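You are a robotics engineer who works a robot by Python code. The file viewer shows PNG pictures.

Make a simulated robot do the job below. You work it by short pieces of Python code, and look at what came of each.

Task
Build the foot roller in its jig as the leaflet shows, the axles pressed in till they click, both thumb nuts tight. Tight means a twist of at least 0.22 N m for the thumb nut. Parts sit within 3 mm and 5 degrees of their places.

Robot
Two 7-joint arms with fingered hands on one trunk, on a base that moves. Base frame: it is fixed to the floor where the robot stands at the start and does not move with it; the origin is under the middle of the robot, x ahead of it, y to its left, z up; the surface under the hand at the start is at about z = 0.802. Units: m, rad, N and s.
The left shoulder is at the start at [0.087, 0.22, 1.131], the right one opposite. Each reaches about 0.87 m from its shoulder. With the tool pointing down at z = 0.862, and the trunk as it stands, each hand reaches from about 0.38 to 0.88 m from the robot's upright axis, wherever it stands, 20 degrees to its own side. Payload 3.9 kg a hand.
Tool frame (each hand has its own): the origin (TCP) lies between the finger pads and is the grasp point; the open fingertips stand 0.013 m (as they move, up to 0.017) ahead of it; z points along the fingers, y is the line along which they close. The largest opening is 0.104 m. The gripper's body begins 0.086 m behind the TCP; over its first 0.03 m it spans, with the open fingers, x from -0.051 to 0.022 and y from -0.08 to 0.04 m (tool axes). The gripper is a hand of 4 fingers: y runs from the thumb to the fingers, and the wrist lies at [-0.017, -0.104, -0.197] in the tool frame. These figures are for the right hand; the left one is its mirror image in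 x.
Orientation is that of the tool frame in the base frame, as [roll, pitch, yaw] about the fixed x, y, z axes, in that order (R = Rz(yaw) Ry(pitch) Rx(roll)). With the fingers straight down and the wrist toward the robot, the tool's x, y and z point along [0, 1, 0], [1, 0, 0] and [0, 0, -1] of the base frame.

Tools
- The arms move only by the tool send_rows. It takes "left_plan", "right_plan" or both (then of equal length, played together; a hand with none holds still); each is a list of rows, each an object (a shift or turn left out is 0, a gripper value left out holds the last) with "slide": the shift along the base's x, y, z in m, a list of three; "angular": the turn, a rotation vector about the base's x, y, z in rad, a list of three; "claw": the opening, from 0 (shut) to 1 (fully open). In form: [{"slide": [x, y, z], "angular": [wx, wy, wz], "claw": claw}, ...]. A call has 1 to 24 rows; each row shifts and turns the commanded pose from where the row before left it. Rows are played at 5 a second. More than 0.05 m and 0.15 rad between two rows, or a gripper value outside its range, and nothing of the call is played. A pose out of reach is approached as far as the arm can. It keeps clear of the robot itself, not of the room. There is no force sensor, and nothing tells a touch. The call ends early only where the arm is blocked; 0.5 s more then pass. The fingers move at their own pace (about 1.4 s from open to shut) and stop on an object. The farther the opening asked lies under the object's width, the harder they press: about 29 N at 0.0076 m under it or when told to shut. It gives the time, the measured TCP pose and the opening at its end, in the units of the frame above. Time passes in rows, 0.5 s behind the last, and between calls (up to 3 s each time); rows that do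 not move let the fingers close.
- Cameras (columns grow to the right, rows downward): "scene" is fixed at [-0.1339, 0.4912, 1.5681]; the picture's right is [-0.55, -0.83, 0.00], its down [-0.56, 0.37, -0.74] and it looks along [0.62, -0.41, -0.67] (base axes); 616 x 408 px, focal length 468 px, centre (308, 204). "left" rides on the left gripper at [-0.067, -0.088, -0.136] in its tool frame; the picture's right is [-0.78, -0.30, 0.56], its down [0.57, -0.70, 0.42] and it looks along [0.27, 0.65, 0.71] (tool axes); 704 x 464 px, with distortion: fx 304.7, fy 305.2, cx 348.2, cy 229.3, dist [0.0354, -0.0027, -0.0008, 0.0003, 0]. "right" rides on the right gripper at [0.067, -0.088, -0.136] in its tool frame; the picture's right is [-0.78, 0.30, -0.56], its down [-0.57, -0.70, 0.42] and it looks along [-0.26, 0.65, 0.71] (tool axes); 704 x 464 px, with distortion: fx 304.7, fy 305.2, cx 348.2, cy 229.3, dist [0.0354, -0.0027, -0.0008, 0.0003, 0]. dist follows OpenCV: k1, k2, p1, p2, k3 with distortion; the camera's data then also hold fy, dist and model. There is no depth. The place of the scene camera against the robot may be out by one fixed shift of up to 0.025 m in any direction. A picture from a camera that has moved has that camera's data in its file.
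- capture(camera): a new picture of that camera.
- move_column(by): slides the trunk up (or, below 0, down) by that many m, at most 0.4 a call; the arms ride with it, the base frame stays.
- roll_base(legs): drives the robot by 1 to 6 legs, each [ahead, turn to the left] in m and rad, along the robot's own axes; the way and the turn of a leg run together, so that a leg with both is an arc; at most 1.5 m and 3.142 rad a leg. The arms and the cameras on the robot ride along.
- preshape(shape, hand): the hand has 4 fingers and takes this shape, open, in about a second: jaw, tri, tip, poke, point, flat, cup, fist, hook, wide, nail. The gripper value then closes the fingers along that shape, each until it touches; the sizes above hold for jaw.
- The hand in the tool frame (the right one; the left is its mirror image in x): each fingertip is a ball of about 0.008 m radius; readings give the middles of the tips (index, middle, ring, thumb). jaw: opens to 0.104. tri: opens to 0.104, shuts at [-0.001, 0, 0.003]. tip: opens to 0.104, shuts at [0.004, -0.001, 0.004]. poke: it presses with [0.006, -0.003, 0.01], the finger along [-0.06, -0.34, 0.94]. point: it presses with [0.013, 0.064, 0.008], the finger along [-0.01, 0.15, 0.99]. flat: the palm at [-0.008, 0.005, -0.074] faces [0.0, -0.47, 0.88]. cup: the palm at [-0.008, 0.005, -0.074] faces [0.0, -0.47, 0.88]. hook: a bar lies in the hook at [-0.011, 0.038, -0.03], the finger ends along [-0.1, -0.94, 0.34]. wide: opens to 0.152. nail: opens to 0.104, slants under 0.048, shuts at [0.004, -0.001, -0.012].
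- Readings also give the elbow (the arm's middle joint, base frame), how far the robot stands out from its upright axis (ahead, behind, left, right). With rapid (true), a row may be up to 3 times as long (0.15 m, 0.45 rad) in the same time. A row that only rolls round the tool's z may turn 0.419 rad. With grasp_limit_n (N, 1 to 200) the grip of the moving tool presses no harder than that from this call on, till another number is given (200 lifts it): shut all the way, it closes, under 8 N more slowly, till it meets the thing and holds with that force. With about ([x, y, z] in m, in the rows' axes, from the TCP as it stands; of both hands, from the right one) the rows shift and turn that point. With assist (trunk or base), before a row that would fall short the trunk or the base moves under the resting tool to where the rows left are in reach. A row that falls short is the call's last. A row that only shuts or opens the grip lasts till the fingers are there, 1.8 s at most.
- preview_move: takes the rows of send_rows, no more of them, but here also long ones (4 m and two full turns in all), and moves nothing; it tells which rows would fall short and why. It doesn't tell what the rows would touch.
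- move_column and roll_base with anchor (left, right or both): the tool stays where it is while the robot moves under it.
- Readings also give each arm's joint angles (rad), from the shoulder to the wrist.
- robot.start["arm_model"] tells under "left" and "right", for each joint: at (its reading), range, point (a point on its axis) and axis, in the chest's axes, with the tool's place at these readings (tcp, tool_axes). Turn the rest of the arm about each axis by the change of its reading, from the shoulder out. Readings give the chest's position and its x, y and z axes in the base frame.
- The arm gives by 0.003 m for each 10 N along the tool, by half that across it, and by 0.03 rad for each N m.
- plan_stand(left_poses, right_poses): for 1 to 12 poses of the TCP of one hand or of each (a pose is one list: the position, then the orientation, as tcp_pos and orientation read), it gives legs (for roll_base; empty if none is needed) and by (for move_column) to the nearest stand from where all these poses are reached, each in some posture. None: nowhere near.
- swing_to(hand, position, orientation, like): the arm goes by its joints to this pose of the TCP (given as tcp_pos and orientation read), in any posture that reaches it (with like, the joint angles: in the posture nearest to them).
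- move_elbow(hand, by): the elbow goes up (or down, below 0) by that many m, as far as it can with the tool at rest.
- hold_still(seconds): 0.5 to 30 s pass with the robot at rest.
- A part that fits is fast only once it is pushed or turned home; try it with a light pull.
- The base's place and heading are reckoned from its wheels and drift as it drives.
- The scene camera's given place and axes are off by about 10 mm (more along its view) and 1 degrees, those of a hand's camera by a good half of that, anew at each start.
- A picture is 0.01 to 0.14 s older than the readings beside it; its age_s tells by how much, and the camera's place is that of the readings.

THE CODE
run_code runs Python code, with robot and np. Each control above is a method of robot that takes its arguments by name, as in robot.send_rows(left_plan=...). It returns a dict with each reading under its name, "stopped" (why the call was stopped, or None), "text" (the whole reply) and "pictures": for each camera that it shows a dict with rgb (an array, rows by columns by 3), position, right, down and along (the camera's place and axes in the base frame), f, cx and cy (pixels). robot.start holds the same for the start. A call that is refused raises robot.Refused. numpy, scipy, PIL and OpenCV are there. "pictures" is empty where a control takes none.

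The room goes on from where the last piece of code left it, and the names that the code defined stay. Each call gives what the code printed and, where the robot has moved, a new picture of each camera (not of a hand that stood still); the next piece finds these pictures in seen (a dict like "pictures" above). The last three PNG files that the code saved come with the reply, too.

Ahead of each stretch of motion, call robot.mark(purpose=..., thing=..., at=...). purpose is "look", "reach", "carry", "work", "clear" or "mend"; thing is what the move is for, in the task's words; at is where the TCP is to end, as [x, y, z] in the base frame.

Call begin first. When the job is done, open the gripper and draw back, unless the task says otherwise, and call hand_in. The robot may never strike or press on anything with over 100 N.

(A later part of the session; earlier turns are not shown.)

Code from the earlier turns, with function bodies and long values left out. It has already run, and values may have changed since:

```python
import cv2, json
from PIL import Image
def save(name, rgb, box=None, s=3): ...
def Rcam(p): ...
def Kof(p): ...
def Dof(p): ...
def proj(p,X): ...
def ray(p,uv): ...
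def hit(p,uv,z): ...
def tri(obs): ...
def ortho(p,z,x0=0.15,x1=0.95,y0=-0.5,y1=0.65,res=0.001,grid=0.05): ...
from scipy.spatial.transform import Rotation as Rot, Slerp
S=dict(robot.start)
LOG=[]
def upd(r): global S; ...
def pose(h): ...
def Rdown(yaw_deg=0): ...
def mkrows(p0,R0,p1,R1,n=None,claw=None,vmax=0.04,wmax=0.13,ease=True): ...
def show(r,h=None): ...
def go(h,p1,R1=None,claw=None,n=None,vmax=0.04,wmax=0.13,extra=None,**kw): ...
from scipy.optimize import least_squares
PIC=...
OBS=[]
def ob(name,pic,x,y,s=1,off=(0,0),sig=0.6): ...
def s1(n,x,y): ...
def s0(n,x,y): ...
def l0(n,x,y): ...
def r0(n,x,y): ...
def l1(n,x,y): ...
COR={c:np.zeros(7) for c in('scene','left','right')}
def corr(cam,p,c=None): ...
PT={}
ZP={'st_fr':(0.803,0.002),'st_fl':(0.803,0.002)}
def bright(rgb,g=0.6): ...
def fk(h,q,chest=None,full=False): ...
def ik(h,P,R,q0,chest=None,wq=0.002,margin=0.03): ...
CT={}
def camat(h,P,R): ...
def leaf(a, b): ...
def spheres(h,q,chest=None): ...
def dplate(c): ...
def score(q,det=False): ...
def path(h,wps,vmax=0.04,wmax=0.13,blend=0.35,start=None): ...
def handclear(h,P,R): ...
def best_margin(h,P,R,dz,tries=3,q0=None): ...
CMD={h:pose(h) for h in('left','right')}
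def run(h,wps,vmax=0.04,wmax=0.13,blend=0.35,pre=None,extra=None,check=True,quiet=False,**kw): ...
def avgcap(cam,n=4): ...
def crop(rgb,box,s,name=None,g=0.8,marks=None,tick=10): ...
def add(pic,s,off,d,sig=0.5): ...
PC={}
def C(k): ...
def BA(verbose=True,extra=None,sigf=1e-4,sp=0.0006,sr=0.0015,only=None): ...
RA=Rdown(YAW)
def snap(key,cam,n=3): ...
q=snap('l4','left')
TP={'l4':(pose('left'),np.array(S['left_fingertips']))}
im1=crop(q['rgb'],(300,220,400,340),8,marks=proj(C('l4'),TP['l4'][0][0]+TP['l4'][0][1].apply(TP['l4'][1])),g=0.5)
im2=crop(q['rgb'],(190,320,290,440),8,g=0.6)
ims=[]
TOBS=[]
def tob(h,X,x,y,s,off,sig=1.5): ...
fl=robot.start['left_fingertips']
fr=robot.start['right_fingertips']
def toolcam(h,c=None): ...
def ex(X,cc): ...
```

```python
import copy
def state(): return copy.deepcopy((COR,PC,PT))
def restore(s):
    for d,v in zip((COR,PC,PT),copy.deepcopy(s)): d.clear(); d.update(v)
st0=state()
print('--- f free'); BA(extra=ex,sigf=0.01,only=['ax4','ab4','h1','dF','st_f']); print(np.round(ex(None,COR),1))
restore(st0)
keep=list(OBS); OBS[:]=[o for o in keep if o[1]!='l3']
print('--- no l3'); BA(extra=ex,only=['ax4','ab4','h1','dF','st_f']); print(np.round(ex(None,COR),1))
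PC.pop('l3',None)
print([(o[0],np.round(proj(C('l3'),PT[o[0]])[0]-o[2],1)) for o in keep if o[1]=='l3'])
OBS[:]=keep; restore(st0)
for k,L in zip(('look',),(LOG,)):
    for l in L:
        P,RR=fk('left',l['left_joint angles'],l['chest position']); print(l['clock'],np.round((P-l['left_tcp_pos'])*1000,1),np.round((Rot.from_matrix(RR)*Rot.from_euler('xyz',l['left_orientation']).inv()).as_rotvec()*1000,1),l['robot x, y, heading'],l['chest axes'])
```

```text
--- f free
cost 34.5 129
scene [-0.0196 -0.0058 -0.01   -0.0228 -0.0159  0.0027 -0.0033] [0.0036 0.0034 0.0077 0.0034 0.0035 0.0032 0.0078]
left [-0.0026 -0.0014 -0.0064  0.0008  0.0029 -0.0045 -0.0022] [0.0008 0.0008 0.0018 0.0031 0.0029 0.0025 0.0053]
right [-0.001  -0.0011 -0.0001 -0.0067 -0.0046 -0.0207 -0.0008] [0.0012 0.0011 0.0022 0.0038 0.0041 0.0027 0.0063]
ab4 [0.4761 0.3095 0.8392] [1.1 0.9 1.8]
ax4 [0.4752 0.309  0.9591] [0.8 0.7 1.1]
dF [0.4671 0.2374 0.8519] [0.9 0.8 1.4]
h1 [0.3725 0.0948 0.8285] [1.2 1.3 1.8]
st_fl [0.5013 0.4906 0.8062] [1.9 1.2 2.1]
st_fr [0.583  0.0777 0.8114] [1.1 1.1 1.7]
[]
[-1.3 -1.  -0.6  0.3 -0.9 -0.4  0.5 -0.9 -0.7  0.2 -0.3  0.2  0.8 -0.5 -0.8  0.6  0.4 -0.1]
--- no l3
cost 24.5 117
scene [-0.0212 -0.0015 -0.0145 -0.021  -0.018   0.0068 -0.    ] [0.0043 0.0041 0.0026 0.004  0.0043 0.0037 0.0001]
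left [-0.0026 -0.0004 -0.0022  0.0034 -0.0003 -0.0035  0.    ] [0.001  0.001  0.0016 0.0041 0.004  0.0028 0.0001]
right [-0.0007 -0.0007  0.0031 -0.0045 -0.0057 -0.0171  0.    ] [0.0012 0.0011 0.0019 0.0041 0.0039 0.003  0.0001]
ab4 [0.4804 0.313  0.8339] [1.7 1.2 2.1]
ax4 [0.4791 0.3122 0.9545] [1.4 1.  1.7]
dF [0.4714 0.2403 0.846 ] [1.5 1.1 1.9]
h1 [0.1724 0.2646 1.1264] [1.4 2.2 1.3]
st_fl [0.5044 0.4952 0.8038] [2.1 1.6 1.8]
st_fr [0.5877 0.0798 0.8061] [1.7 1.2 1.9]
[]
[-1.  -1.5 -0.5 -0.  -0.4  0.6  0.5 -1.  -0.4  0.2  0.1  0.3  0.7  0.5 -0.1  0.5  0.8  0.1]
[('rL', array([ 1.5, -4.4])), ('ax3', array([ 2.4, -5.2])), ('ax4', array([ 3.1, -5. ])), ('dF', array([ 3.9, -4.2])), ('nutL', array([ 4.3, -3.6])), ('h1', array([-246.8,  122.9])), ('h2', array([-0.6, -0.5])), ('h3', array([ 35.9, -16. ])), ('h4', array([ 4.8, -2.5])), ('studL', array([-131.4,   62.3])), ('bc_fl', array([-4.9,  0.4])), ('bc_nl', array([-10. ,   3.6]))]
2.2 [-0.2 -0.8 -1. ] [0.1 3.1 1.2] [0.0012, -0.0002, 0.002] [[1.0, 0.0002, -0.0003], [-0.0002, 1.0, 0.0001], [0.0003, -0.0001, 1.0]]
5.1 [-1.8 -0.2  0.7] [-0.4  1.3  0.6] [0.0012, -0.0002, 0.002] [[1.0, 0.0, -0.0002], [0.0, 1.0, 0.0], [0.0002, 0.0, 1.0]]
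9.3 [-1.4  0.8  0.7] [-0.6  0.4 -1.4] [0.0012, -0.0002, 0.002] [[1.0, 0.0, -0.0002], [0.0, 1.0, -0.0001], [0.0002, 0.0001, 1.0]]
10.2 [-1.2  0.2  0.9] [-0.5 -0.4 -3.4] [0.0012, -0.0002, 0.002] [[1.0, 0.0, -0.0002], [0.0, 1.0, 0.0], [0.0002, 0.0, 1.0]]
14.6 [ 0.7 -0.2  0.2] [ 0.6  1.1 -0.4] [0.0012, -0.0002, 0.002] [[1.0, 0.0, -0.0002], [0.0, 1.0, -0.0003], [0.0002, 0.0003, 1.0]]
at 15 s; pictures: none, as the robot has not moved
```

```python
PW={'l3':6.0}
def BA(verbose=True,extra=ex,sigf=1e-4,sp=0.001,sr=0.002,only=None):
    names=sorted({o[0] for o in OBS}); cams=['scene','left','right']
    byp={}
    for o in OBS: byp.setdefault(o[1],[]).append(o)
    pics=[p for p in byp if PIC[p][0]!='scene']
    X0=[]
    for n in names:
        o=[(C(p),uv) for nn,p,uv,s in OBS if nn==n]
        X0.append(PT[n] if n in PT else (tri(o)[0] if len(o)>1 else hit(o[0][0],o[0][1],ZP.get(n,(0.84,))[0])))
    nP=21+6*len(pics)
    x0=np.concatenate([np.concatenate([COR[c] for c in cams])]+[PC.get(p,np.zeros(6)) for p in pics]+[np.ravel(X0)])
    pri={'scene':np.array([.018,.018,.022,.015,.015,.015,sigf]),'left':np.array([.004,.004,.005,.008,.008,.008,sigf])}; pri['right']=pri['left']
    idx={n:i for i,n in enumerate(names)}; pidx={p:i for i,p in enumerate(pics)}
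    pw=np.array([PW.get(p,1.) for p in pics])[:,None]*np.array([sp]*3+[sr]*3)
    pre={p:([idx[o[0]] for o in os_],np.array([o[2] for o in os_]),np.array([o[3] for o in os_])[:,None]) for p,os_ in byp.items()}
    def res(x,det=False):
        cc={c:x[7*i:7*i+7] for i,c in enumerate(cams)}; X=x[nP:].reshape(-1,3); out=[];D=[]
        for p,os_ in byp.items():
            c=cc[PIC[p][0]].copy()
            if p in pidx: c[:6]+=x[21+6*pidx[p]:27+6*pidx[p]]
            q=corr(PIC[p][0],PIC[p][1],c); ii,uv,sg=pre[p]
            e=proj(q,X[ii])-uv
            out.append((e/sg).ravel())
            if det: D+=[(o[0],p,np.round(ee,1)) for o,ee in zip(os_,e)]
        if det: return D
        for c in cams: out.append(cc[c]/pri[c])
        out.append((x[21:nP].reshape(-1,6)/pw).ravel())
        for n,(z,s) in ZP.items():
            if n in idx: out.append([(X[idx[n],2]-z)/s])
        if extra: out.append(extra({n:X[i] for n,i in idx.items()},cc))
        return np.concatenate(out)
    sol=least_squares(res,x0,loss='soft_l1',f_scale=2,x_scale=0.01,max_nfev=15)
    for i,c in enumerate(cams): COR[c]=sol.x[7*i:7*i+7]
    for p,i in pidx.items(): PC[p]=sol.x[21+6*i:27+6*i]
    for n,i in idx.items(): PT[n]=sol.x[nP+3*i:nP+3+3*i]
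    cov=np.linalg.pinv(sol.jac.T@sol.jac); sd=np.sqrt(np.diag(cov))
    if verbose:
        print('cost',round(sol.cost,1),len(OBS))
        for i,c in enumerate(cams): print(c,np.round(COR[c][:6],4))
        for n,i in idx.items():
            if only is None or any(n.startswith(o) for o in only): print(n,np.round(PT[n],4),np.round(sd[nP+3*i:nP+3+3*i]*1000,1))
        print([d for d in res(sol.x,True) if np.abs(d[2]).max()>1.2])
BA(only=['ax','ab','h','dF','st_f','stud'])
def intool(k,X):
    h=PIC[k][0]; c=C(k); t=toolcam(h)
    return t['position']+((np.array(X)-c['position'])@Rcam(c))@Rcam(t).T
print('ax4 in tool',intool('l4',PT['ax4']),'ab4',intool('l4',PT['ab4']))
```

```text
cost 24.6 129
scene [-0.0209 -0.0012 -0.0151 -0.0207 -0.018   0.0065]
left [-0.0026 -0.0005 -0.0026  0.0031 -0.0002 -0.0036]
right [-0.0008 -0.0005  0.0028 -0.004  -0.0049 -0.0175]
ab1 [0.4488 0.4619 0.8339] [2.  1.7 2.1]
ab2 [0.4592 0.4121 0.8336] [1.9 1.6 2.1]
ab3 [0.47   0.3624 0.8333] [1.8 1.5 2.1]
ab4 [0.4802 0.3129 0.8336] [1.8 1.4 2.2]
ax1 [0.4481 0.4603 0.9535] [1.7 1.5 1.8]
ax2 [0.4584 0.4105 0.9539] [1.6 1.4 1.7]
ax3 [0.4686 0.3613 0.9538] [1.6 1.3 1.8]
ax4 [0.4789 0.3121 0.9542] [1.4 1.1 1.6]
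dF [0.4711 0.2402 0.8459] [1.6 1.2 1.9]
h1 [0.3757 0.0967 0.8219] [1.7 1.6 2.3]
h2 [0.3857 0.0492 0.8214] [1.7 1.6 2.3]
h3 [0.3957 0.002  0.8216] [1.8 1.7 2.4]
h4 [ 0.4057 -0.0457  0.8216] [1.7 1.5 2.2]
st_fl [0.504  0.4952 0.8036] [2.3 1.8 1.8]
st_fr [0.5876 0.0795 0.8058] [1.8 1.4 1.9]
studL [0.366  0.1402 0.9802] [1.4 1.5 1.9]
studR [ 0.4152 -0.0917  0.9792] [1.4 1.2 2.4]
[]
ax4 in tool [0.0101 0.0053 0.0316] ab4 [0.0102 0.0062 0.1522]
at 15 s; pictures: none, as the robot has not moved
```

```python
def rel(h,wps,**kw):
    """waypoints as offsets from the present commanded pose"""
    p0,R0=CMD[h]
    return run(h,[(p0+np.array(w[0]),(w[1]*R0 if len(w)>1 and w[1] is not None else None),w[2] if len(w)>2 else None) for w in wps],**kw)
t=intool('l4',PT['ax4']); d=RA.apply(t-np.array([0.001,0,-0.018])); print(d)
r=rel('left',[([d[0],d[1],-0.018],None,0.26),(d,None,0.26)],vmax=0.02)
q=snap('l5','left'); TP['l5']=(pose('left'),np.array(S['left_fingertips'])); print(TP['l5'][1])
tc=toolcam('left')
crop(q['rgb'],(280,220,500,400),7,'a.png',g=0.6,marks=np.vstack([proj(C('l5'),[PT['ax4'],PT['ab4']]),proj(tc,TP['l5'][1]),proj(tc,[[0.001,0,z] for z in(0.03,0.06,0.09)])]))
```

```text
[ 0.0033  0.01   -0.0496]
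4 rows; err mm [-1.1 -1.8  0.9] rot [ 0.002 -0.001  0.   ]
left [0.4785 0.3126 0.9363] [ 3.14  -0.002  1.777] open 0.0269 q [0.054, 1.4, -0.698, 2.225, 0.318, -0.965, 1.389] elb [0.1008, 0.5035, 1.2358]
t 15.9 stopped None chest [0.0001, -0.0003, 1.3019]
[[-0.0085  0.0216  0.0043]
 [ 0.0109  0.0211  0.0032]
 [ 0.0301 -0.0065 -0.0544]
 [-0.0005 -0.022   0.0031]]
at 16 s; pictures: scene, left, a.png
```

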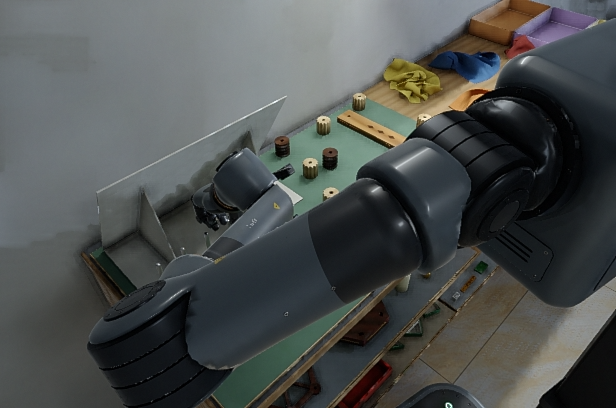

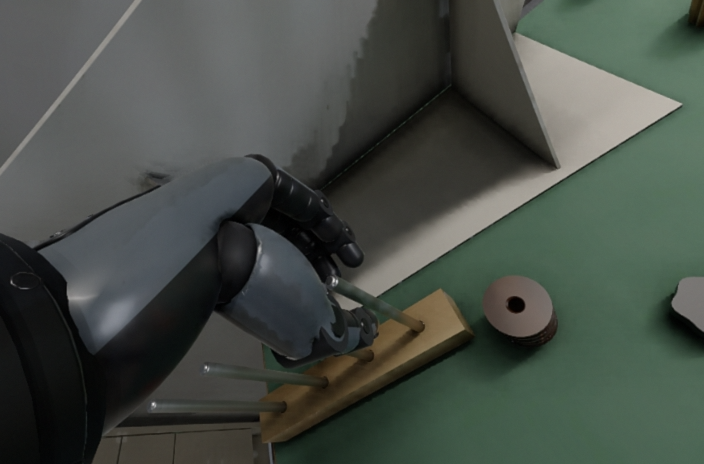

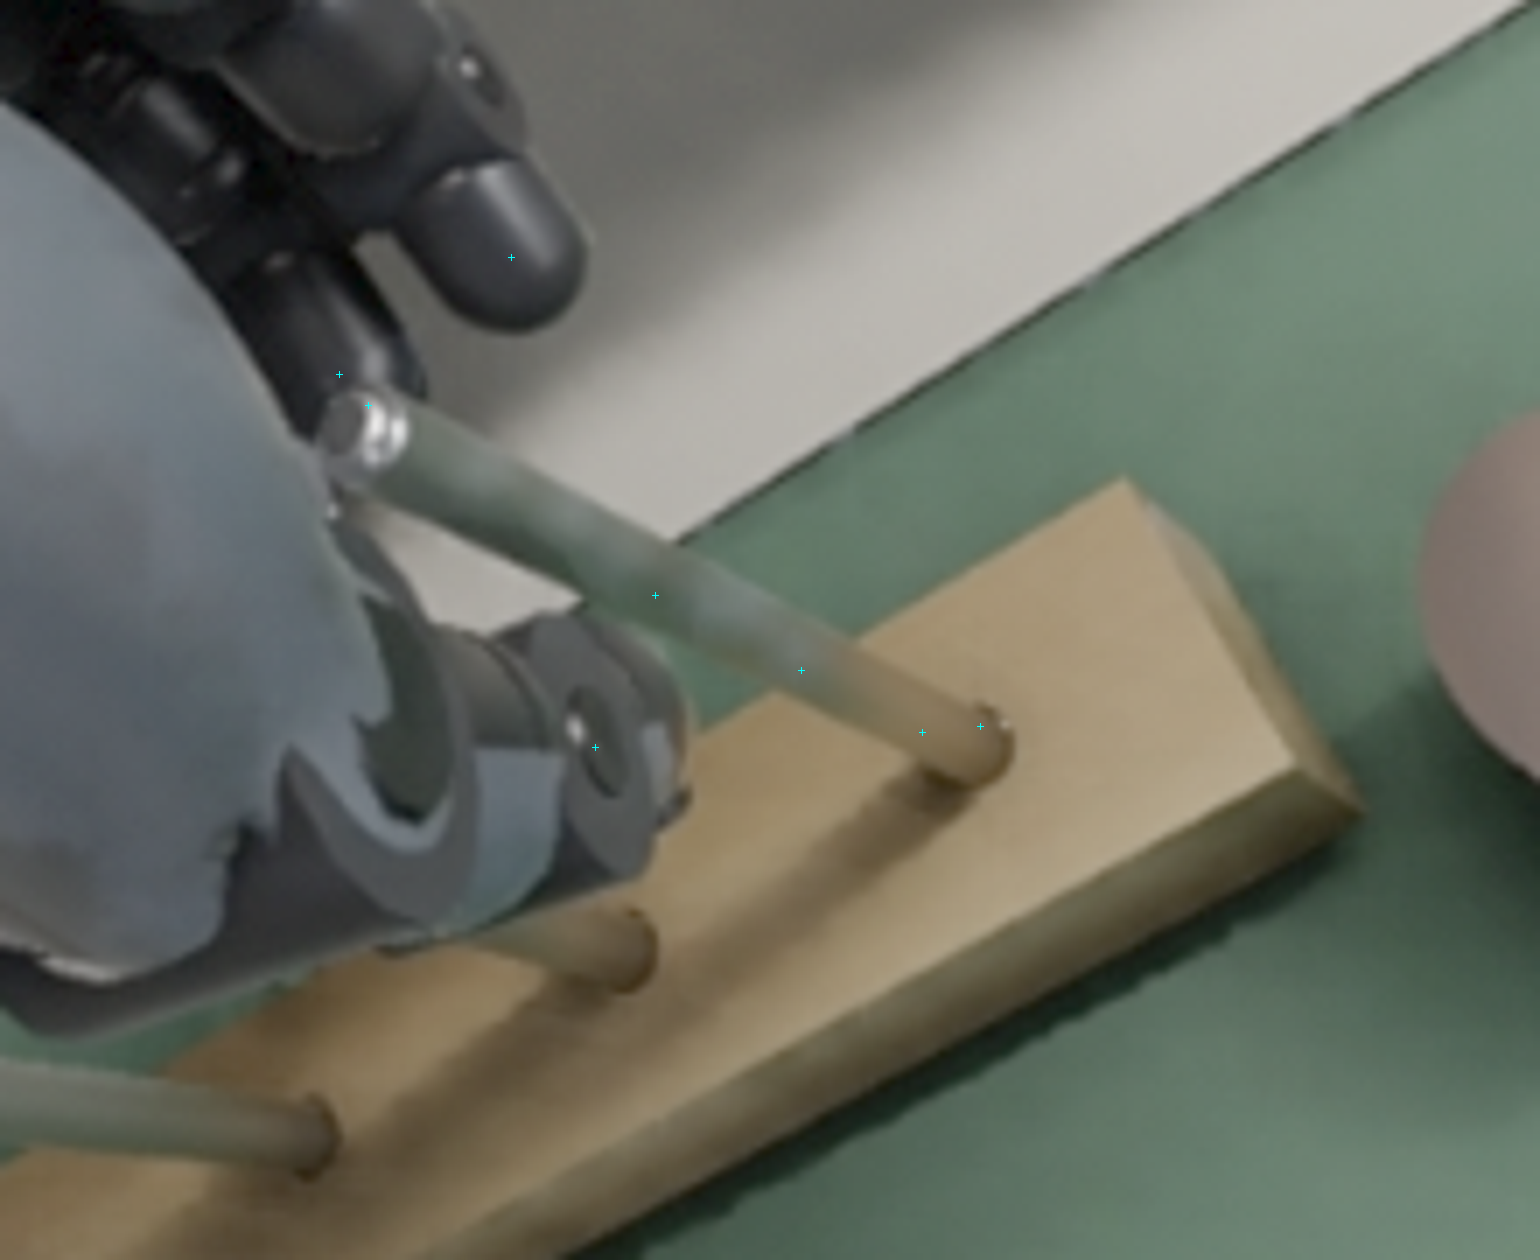

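```python
def grip(h,claw,n=1,**kw):
    r=upd(robot.send_rows(**{h+'_plan':[{'claw':float(claw)}]*n},**kw)); print('opening',r[h+'_opening'],'tips',r[h+'_fingertips'],'err',np.round((pose(h)[0]-CMD[h][0])*1000,1),r['stopped'],r['clock']); return r
def snap(key,cam,n=3):
    q=avgcap(cam,n); PIC[key]=(cam,q)
    if cam!='scene': TP[key]=(pose(cam),np.array(S[cam+'_fingertips']),CMD[cam])
    return q
TP['l5']=TP['l5']+(CMD['left'],)
r=grip('left',0)
q=snap('l6','left')
crop(q['rgb'],(280,220,500,400),7,'a.png',g=0.6,marks=np.vstack([proj(tc,TP['l6'][1]),proj(tc,[[0.001,0,z] for z in(-0.018,0.03,0.06,0.09)])]))
```

```text
opening 0.0 tips [[-0.0074, 0.0091, 0.0044], [0.011, -0.0002, -0.0001], [0.0298, -0.0064, -0.0603], [0.0021, -0.0076, 0.001]] err [-1.2 -1.8  1.2] None 18.1
at 18 s; pictures: scene, left, a.png
```

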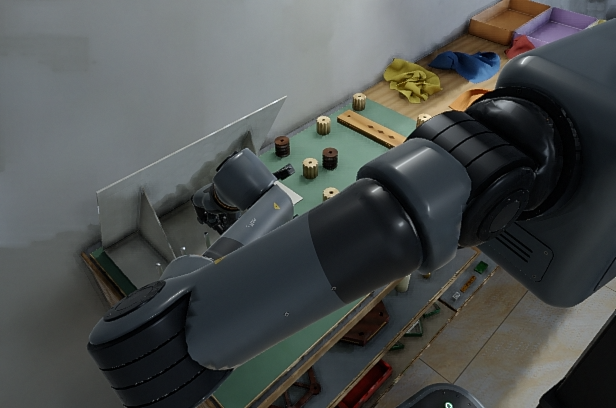

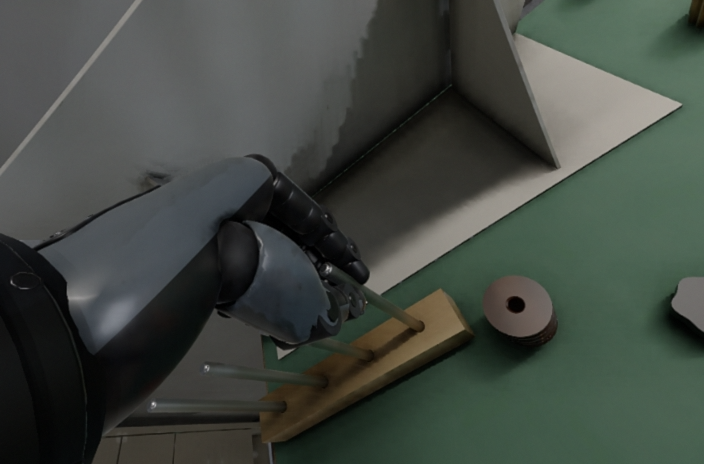

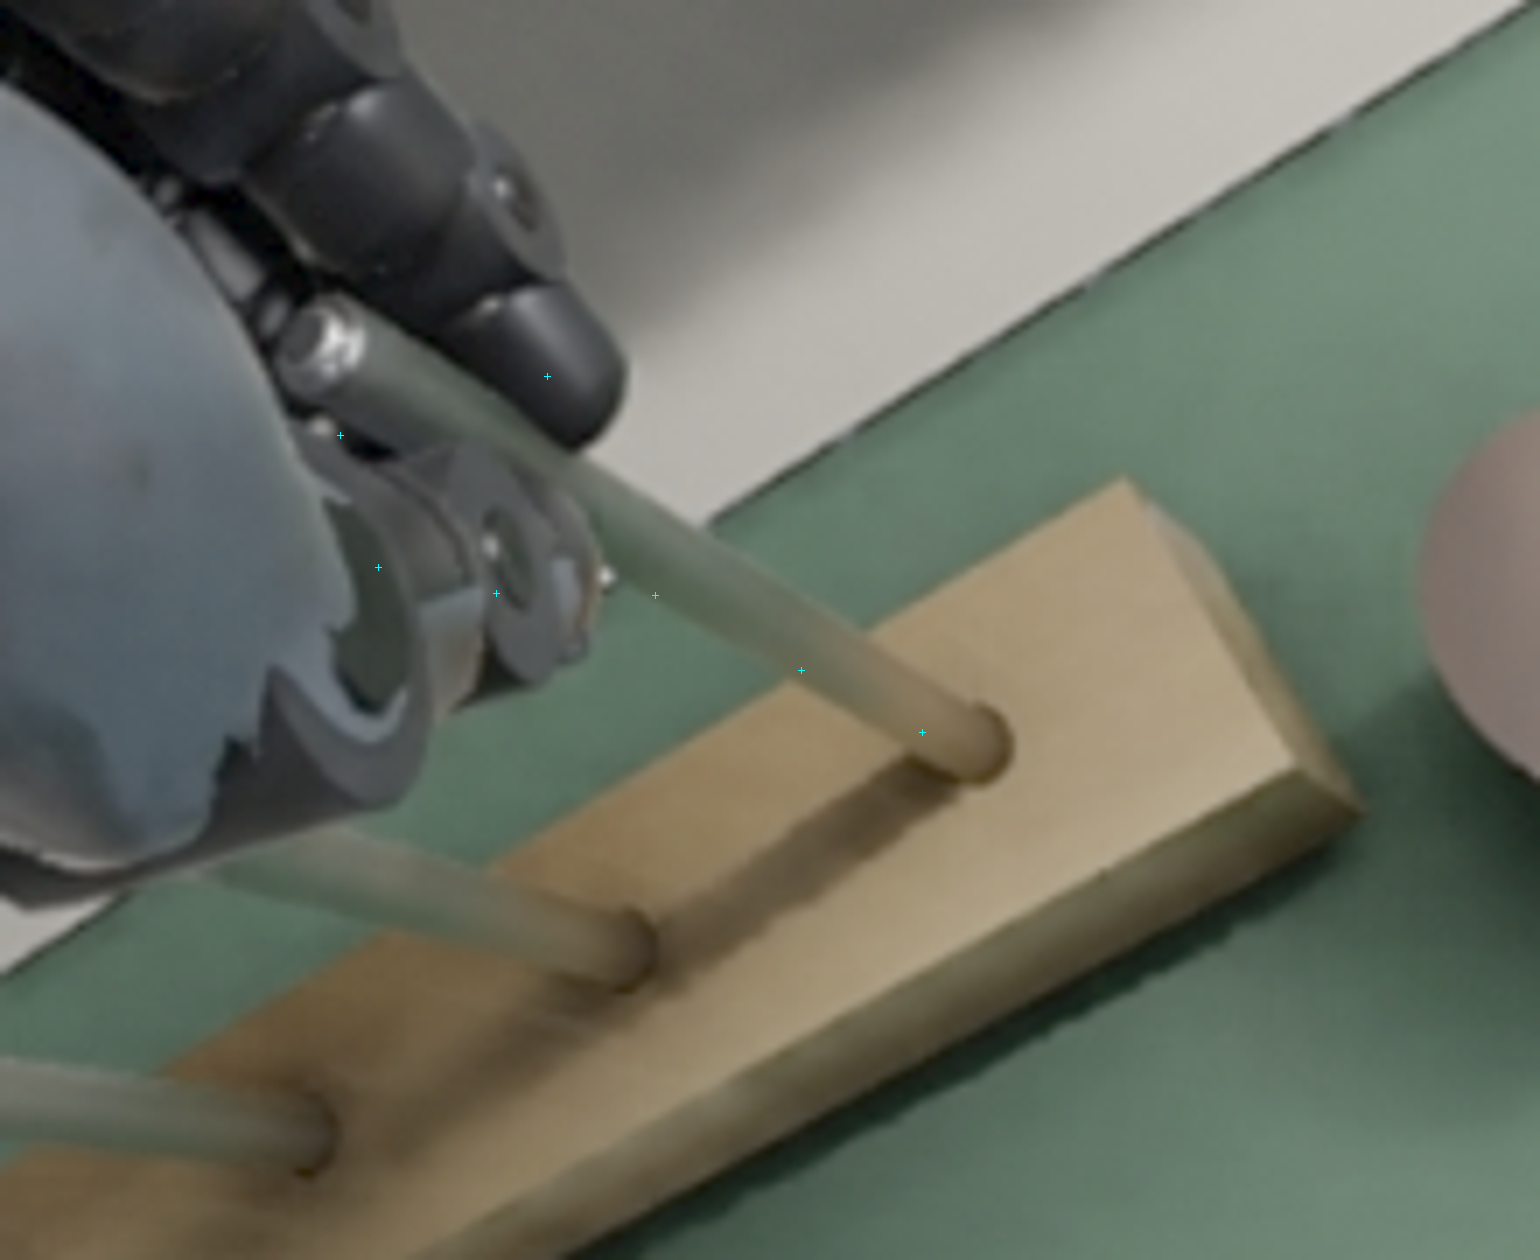

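```python
crop(PIC['l5'][1]['rgb'],(130,270,704,440),3,'a.png',g=0.7)
add('l5',7,(280,220),dict(ax4=(355,435),ab4=(972,745),ab3=(620,950),ab2=(303,1137),blk_fr=(1125,479),blk_nr=(1292,766)),0.5)
add('l4',3,(250,130),dict(blk_fr=(588,525),blk_nr=(651,632)),0.6)
def darkc(k,uv,r=9):
    im=PIC[k][1].get('rgbf',PIC[k][1]['rgb']).astype(float).sum(2); x,y=int(round(uv[0])),int(round(uv[1]))
    for it in range(2):
        x0,y0=max(x-r,0),max(y-r,0); w=im[y0:y+r+1,x0:x+r+1]
        lo=np.percentile(w,3);hi=np.median(np.concatenate([w[0],w[-1],w[:,0],w[:,-1]]))
        m=np.clip((hi-w)/(hi-lo),0,1); m=np.clip((m-0.25)/0.4,0,1)
        n,lab=cv2.connectedComponents((m>0).astype(np.uint8)); yy,xx=np.mgrid[:w.shape[0],:w.shape[1]]
        sc=[(m*(lab==i)*np.exp(-((xx+x0-x)**2+(yy+y0-y)**2)/(0.6*r)**2)).sum() for i in range(1,n)]
        m=m*(lab==1+int(np.argmax(sc))); c=np.array([(m*xx).sum(),(m*yy).sum()])/m.sum()+[x0,y0]; x,y=int(round(c[0])),int(round(c[1]))
    return c,m.sum()
c,a=darkc('l5',(516,304),13); print(c,a); add('l5',1,(0,0),dict(dF=c),0.4)
add('l5',1,(0,0),dict(st_fr=(682,103.5),ax2=(206,368),ax1=(153,406.5),ab1=(281.5,407)),1.0)
tob('left',TP['l5'][1][0],512,258,7,(280,220));tob('left',TP['l6'][1][0],552,378,7,(280,220))
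ZP0=dict(ZP); ZP.pop('st_fl');ZP.pop('st_fr'); PW['l3']=1
PRI={'scene':np.array([.018,.018,.022,.015,.015,.015,1e-4]),'left':np.array([.006,.006,.012,.01,.01,.01,1e-4])}; PRI['right']=PRI['left']
def BA(verbose=True,extra=ex,sp=0.001,sr=0.002,only=None):
    names=sorted({o[0] for o in OBS}); cams=['scene','left','right']
    byp={}
    for o in OBS: byp.setdefault(o[1],[]).append(o)
    pics=[p for p in byp if PIC[p][0]!='scene']
    X0=[]
    for n in names:
        o=[(C(p),uv) for nn,p,uv,s in OBS if nn==n]
        X0.append(PT[n] if n in PT else (tri(o)[0] if len(o)>1 else hit(o[0][0],o[0][1],ZP.get(n,(0.84,))[0])))
    nP=21+6*len(pics)
    x0=np.concatenate([np.concatenate([COR[c] for c in cams])]+[PC.get(p,np.zeros(6)) for p in pics]+[np.ravel(X0)])
    idx={n:i for i,n in enumerate(names)}; pidx={p:i for i,p in enumerate(pics)}
    pw=np.array([PW.get(p,1.) for p in pics])[:,None]*np.array([sp]*3+[sr]*3)
    pre={p:([idx[o[0]] for o in os_],np.array([o[2] for o in os_]),np.array([o[3] for o in os_])[:,None]) for p,os_ in byp.items()}
    def res(x,det=False):
        cc={c:x[7*i:7*i+7] for i,c in enumerate(cams)}; X=x[nP:].reshape(-1,3); out=[];D=[]
        for p,os_ in byp.items():
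            c=cc[PIC[p][0]].copy()
            if p in pidx: c[:6]+=x[21+6*pidx[p]:27+6*pidx[p]]
            q=corr(PIC[p][0],PIC[p][1],c); ii,uv,sg=pre[p]
            e=proj(q,X[ii])-uv
            out.append((e/sg).ravel())
            if det: D+=[(o[0],p,np.round(ee,1)) for o,ee in zip(os_,e)]
        if det: return D
        for c in cams: out.append(cc[c]/PRI[c])
        out.append((x[21:nP].reshape(-1,6)/pw).ravel())
        for n,(z,s) in ZP.items():
            if n in idx: out.append([(X[idx[n],2]-z)/s])
        if extra: out.append(extra({n:X[i] for n,i in idx.items()},cc))
        return np.concatenate(out)
    sol=least_squares(res,x0,loss='soft_l1',f_scale=2,x_scale=0.01,max_nfev=15)
    for i,c in enumerate(cams): COR[c]=sol.x[7*i:7*i+7]
    for p,i in pidx.items(): PC[p]=sol.x[21+6*i:27+6*i]
    for n,i in idx.items(): PT[n]=sol.x[nP+3*i:nP+3+3*i]
    cov=np.linalg.pinv(sol.jac.T@sol.jac); sd=np.sqrt(np.diag(cov))
    if verbose:
        print('cost',round(sol.cost,1),len(OBS))
        for i,c in enumerate(cams): print(c,np.round(COR[c][:6],4),np.round(sd[7*i:7*i+6],4))
        for n,i in idx.items():
            if only is None or any(n.startswith(o) for o in only): print(n,np.round(PT[n],4),np.round(sd[nP+3*i:nP+3+3*i]*1000,1))
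        print([d for d in res(sol.x,True) if np.abs(d[2]).max()>1.2])
BA(only=['ax4','ab4','h1','dF','st_f'])
print(np.round(ex(None,COR),1)); print({k:np.round(v*1000,1) for k,v in PC.items()})
print('ax4 in tool',intool('l5',PT['ax4']),'ab4',intool('l5',PT['ab4']))
```

```text
[515.2842 304.3168] 250.01649629724363
cost 26.6 142
scene [-0.0189 -0.0046 -0.0115 -0.0207 -0.017   0.0038] [0.0038 0.0034 0.0027 0.0033 0.0038 0.0036]
left [-0.0031 -0.0017 -0.0081  0.0002  0.0018 -0.0043] [0.0008 0.0008 0.0014 0.0034 0.0032 0.0029]
right [-0.0002 -0.001  -0.0007 -0.0047 -0.0091 -0.019 ] [0.0014 0.0012 0.0019 0.0044 0.0047 0.0031]
ab4 [0.4753 0.3097 0.8419] [1.1 1.  1.9]
ax4 [0.4744 0.3093 0.9607] [0.9 0.8 1.2]
dF [0.4665 0.2378 0.8542] [0.9 0.9 1.6]
h1 [0.3721 0.0959 0.8311] [1.3 1.4 2. ]
st_fl [0.4978 0.4899 0.813 ] [2.3 1.3 3. ]
st_fr [0.5814 0.0793 0.8153] [1.2 1.2 1.9]
[]
[-0.8 -0.8  0.1  0.5 -0.7 -0.6  0.6 -0.7 -0.6  0.4 -0.2  0.3  0.8 -0.5 -0.1  0.7  1.2 -0.  -0.1  0.1 -0.6 -0.3]
{'l0': array([ 0. ,  0.4, -0.1, -0.1,  0.1,  0.8]), 'r0': array([-0.1, -0.2, -0.5,  0.7, -0.5, -0.5]), 'l1': array([-0. ,  0.3,  0.2,  0.1, -0.2,  0.8]), 'l3': array([ 0.1, -0.2, -0.3,  0.7,  0.2,  0. ]), 'r2': array([ 0. ,  0.3,  0.2, -0.9,  0.2, -0. ]), 'l4': array([ 0.1,  0.5, -0.3, -0.5,  0.4, -1.5]), 'l5': array([ 0.3, -1.2,  0.1, -0.1, -0. , -0.4])}
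ax4 in tool [-0.003  -0.0049 -0.0241] ab4 [-0.003  -0.0041  0.0947]
at 18 s; pictures: a.png
```

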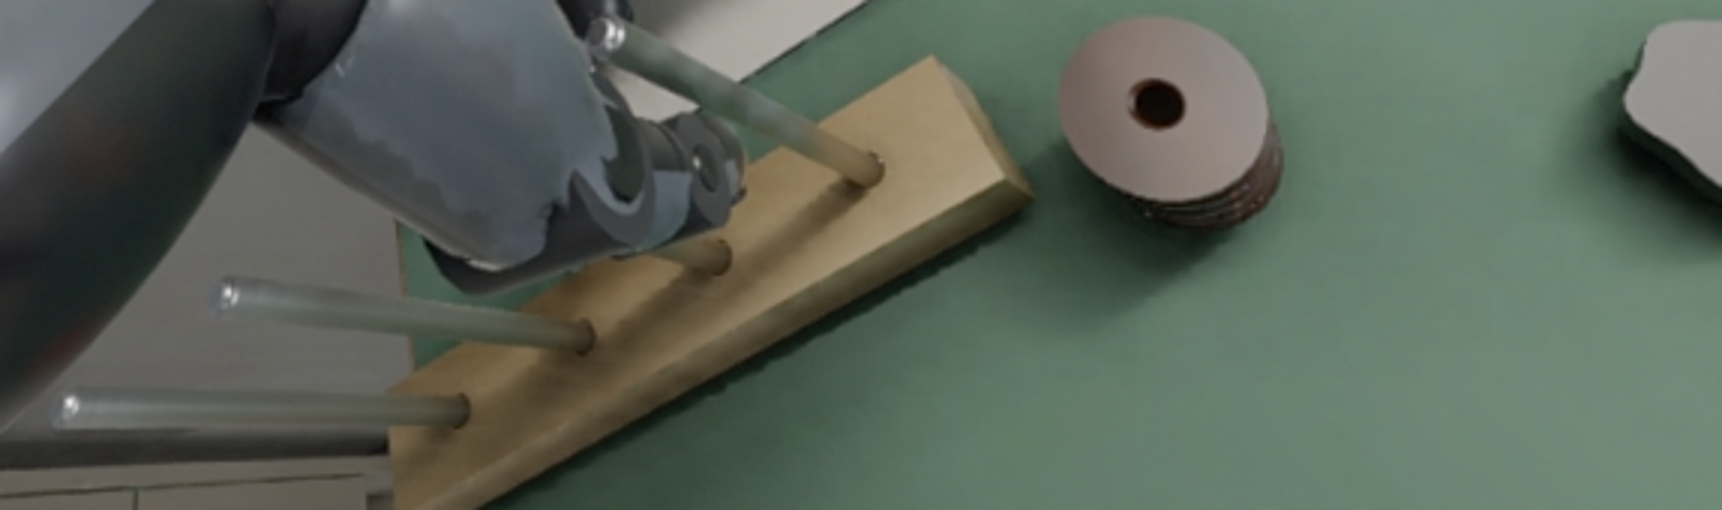

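```python
ZP['dJ']=(0.854,0.001)
BA(only=['ax','ab4','h','dF','st_f'])
t=intool('l5',PT['ax4']); print(t)
d=RA.apply(np.array([t[0]-0.0012,t[1]-0.0015,0])); print(d)
robot.mark(purpose='mend',thing='axle',at=(CMD['left'][0]+d).tolist())
r=rel('left',[(d,None,0.22)],pre=[{'claw':0.22,'slide':[0,0,0]}])
q=snap('l7','left'); tc=toolcam('left'); print(TP['l7'][1])
crop(q['rgb'],(280,220,500,400),7,'a.png',g=0.6,marks=np.vstack([proj(tc,TP['l7'][1]),proj(tc,[[0.0012,0.0015,z] for z in(t[2],0.03,0.06,0.0947)])]))
```

```text
cost 26.6 142
scene [-0.0189 -0.0046 -0.0115 -0.0207 -0.017   0.0038] [0.0038 0.0034 0.0027 0.0033 0.0038 0.0036]
left [-0.0031 -0.0017 -0.0081  0.0002  0.0018 -0.0043] [0.0008 0.0008 0.0014 0.0034 0.0032 0.0029]
right [-0.0002 -0.001  -0.0007 -0.0047 -0.0091 -0.019 ] [0.0014 0.0012 0.0019 0.0044 0.0047 0.0031]
ab4 [0.4753 0.3097 0.8419] [1.1 1.  1.9]
ax1 [0.4438 0.4557 0.9599] [1.2 1.1 1.5]
ax2 [0.4545 0.4065 0.9599] [1.1 1.  1.5]
ax3 [0.4643 0.3578 0.9603] [1.  0.9 1.4]
ax4 [0.4744 0.3093 0.9607] [0.9 0.8 1.2]
dF [0.4665 0.2378 0.8542] [0.9 0.9 1.6]
h1 [0.3721 0.0959 0.8311] [1.3 1.4 2. ]
h2 [0.3821 0.049  0.8307] [1.3 1.5 2. ]
h3 [0.3922 0.0023 0.8309] [1.4 1.6 2. ]
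h4 [ 0.4021 -0.0449  0.8308] [1.3 1.4 1.9]
st_fl [0.4978 0.4899 0.813 ] [2.3 1.3 3. ]
st_fr [0.5814 0.0793 0.8153] [1.2 1.2 1.9]
[]
[-0.003  -0.0049 -0.0241]
[-0.0054 -0.0055  0.    ]
2 rows; err mm [-2.3 -0.7  0.5] rot [ 0.004 -0.003  0.   ]
left [0.4719 0.3082 0.9359] [ 3.138 -0.003  1.777] open 0.0228 q [0.045, 1.398, -0.7, 2.243, 0.3, -0.979, 1.401] elb [0.0993, 0.5042, 1.2336]
t 19.9 stopped None chest [-0.0002, -0.0005, 1.3019]
[[-0.0085  0.0206  0.0039]
 [ 0.0113  0.0185  0.0029]
 [ 0.0305 -0.0066 -0.055 ]
 [-0.0001 -0.0215  0.0031]]
at 20 s; pictures: scene, left, a.png
```

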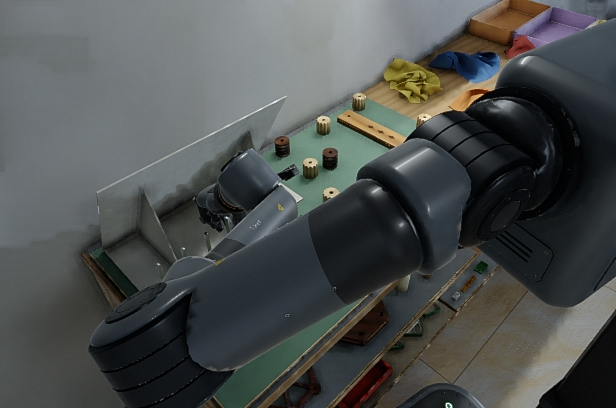

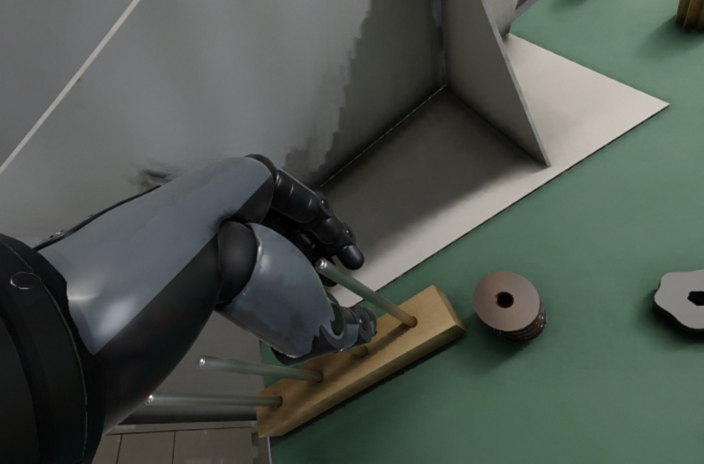

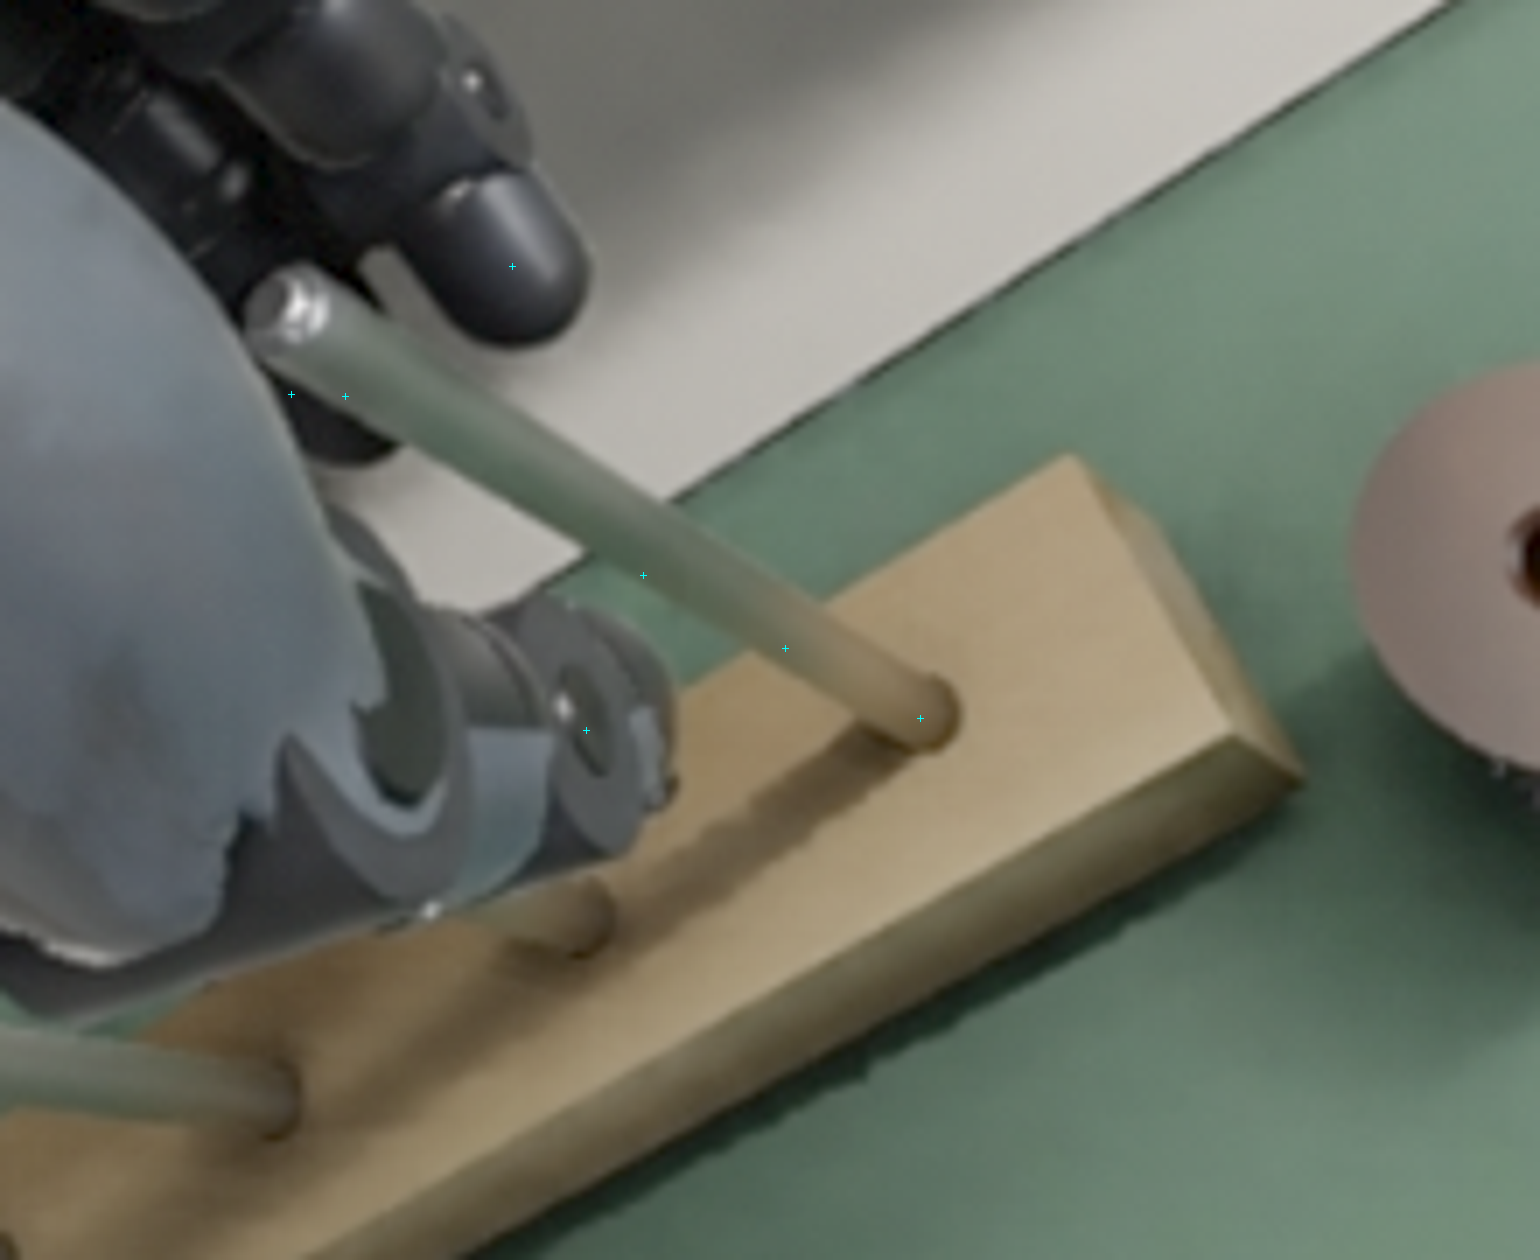

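```python
robot.mark(purpose='reach',thing='axle',at=CMD['left'][0].tolist())
r=grip('left',0)
q=snap('l8','left')
crop(q['rgb'],(280,220,500,400),7,'a.png',g=0.6,marks=np.vstack([proj(tc,TP['l8'][1]),proj(tc,[[0.0012,0.0015,z] for z in(t[2],0.03,0.06,0.0947)])]))
```

```text
opening 0.0 tips [[-0.0066, 0.0037, 0.0021], [0.0103, 0.0049, 0.0022], [0.03, -0.0068, -0.0564], [0.0002, -0.0026, 0.0013]] err [-1.5  0.4 -1.6] None 21.4
at 21 s; pictures: scene, left, a.png
```

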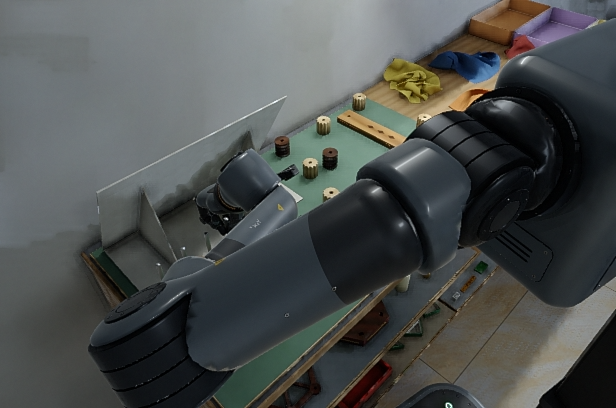

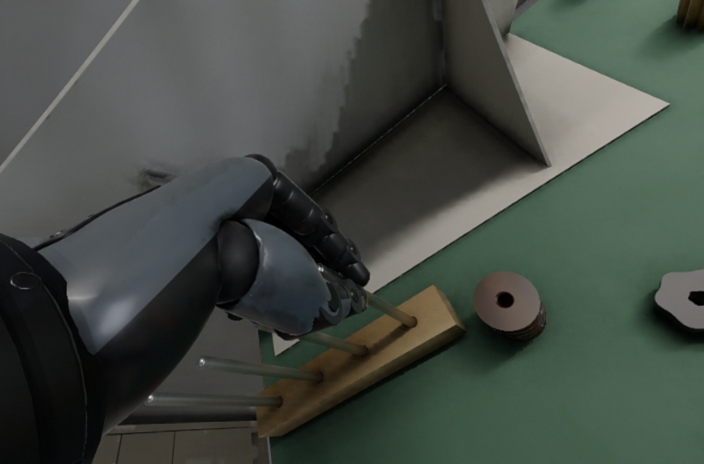

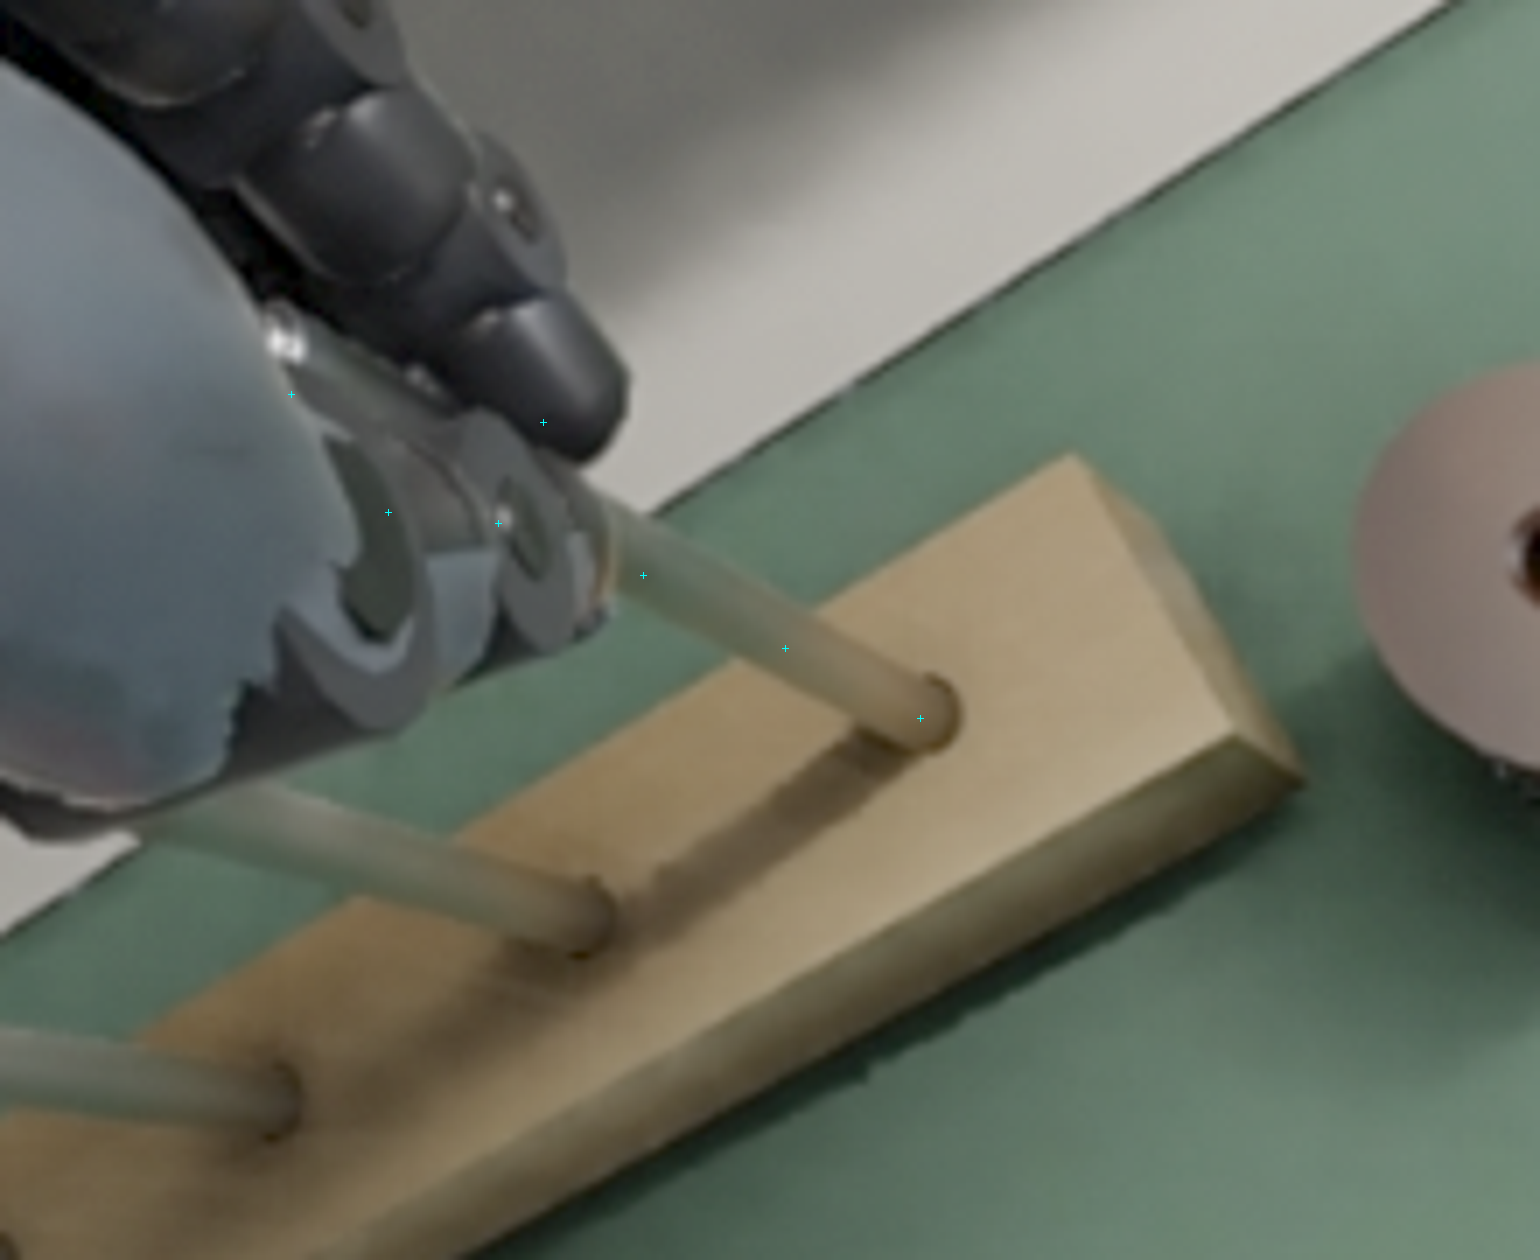

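```python
h4=PT['h4'].copy(); p0=CMD['left'][0].copy()
robot.mark(purpose='carry',thing='axle',at=[h4[0],h4[1],0.94])
OFF={'left':np.array([-0.0017,-0.001,0.0003]),'right':np.zeros(3)}
tg=np.array([h4[0],h4[1],0.978])-OFF['left']
r=run('left',[(p0+[0,0,0.02],),(p0+[0,0,0.055],),([0.465,0.22,1.025],),([0.44,0.05,1.03],),([tg[0]+0.005,tg[1],1.015],),(tg,)],vmax=0.035)
q=snap('l9','left'); print(TP['l9'][1])
crop(q['rgb'],(280,220,560,420),5,'a.png',g=0.7,marks=np.vstack([proj(C('l9'),[PT[k] for k in('h4','h3','h2','studR')]),proj(tc,[[0.0012,0.0015,z] for z in(-0.024,0.03,0.06,0.09,0.12)])]))
```

```text
15 rows; err mm [-2.7  1.9  0.8] rot [ 0.003 -0.001  0.   ]
left [ 0.4011 -0.042   0.9785] [ 3.14  -0.003  1.777] open 0.0 q [0.717, 0.422, -1.36, 2.142, 0.138, -1.923, 1.763] elb [0.2785, 0.2916, 1.102]
t 24.9 stopped None chest [0.0001, -0.0002, 1.3017]
[[-0.0063  0.0017  0.0023]
 [ 0.0105  0.0031  0.0011]
 [ 0.0293 -0.0047 -0.0651]
 [ 0.0016  0.0014  0.0012]]
at 25 s; pictures: scene, left, a.png
```

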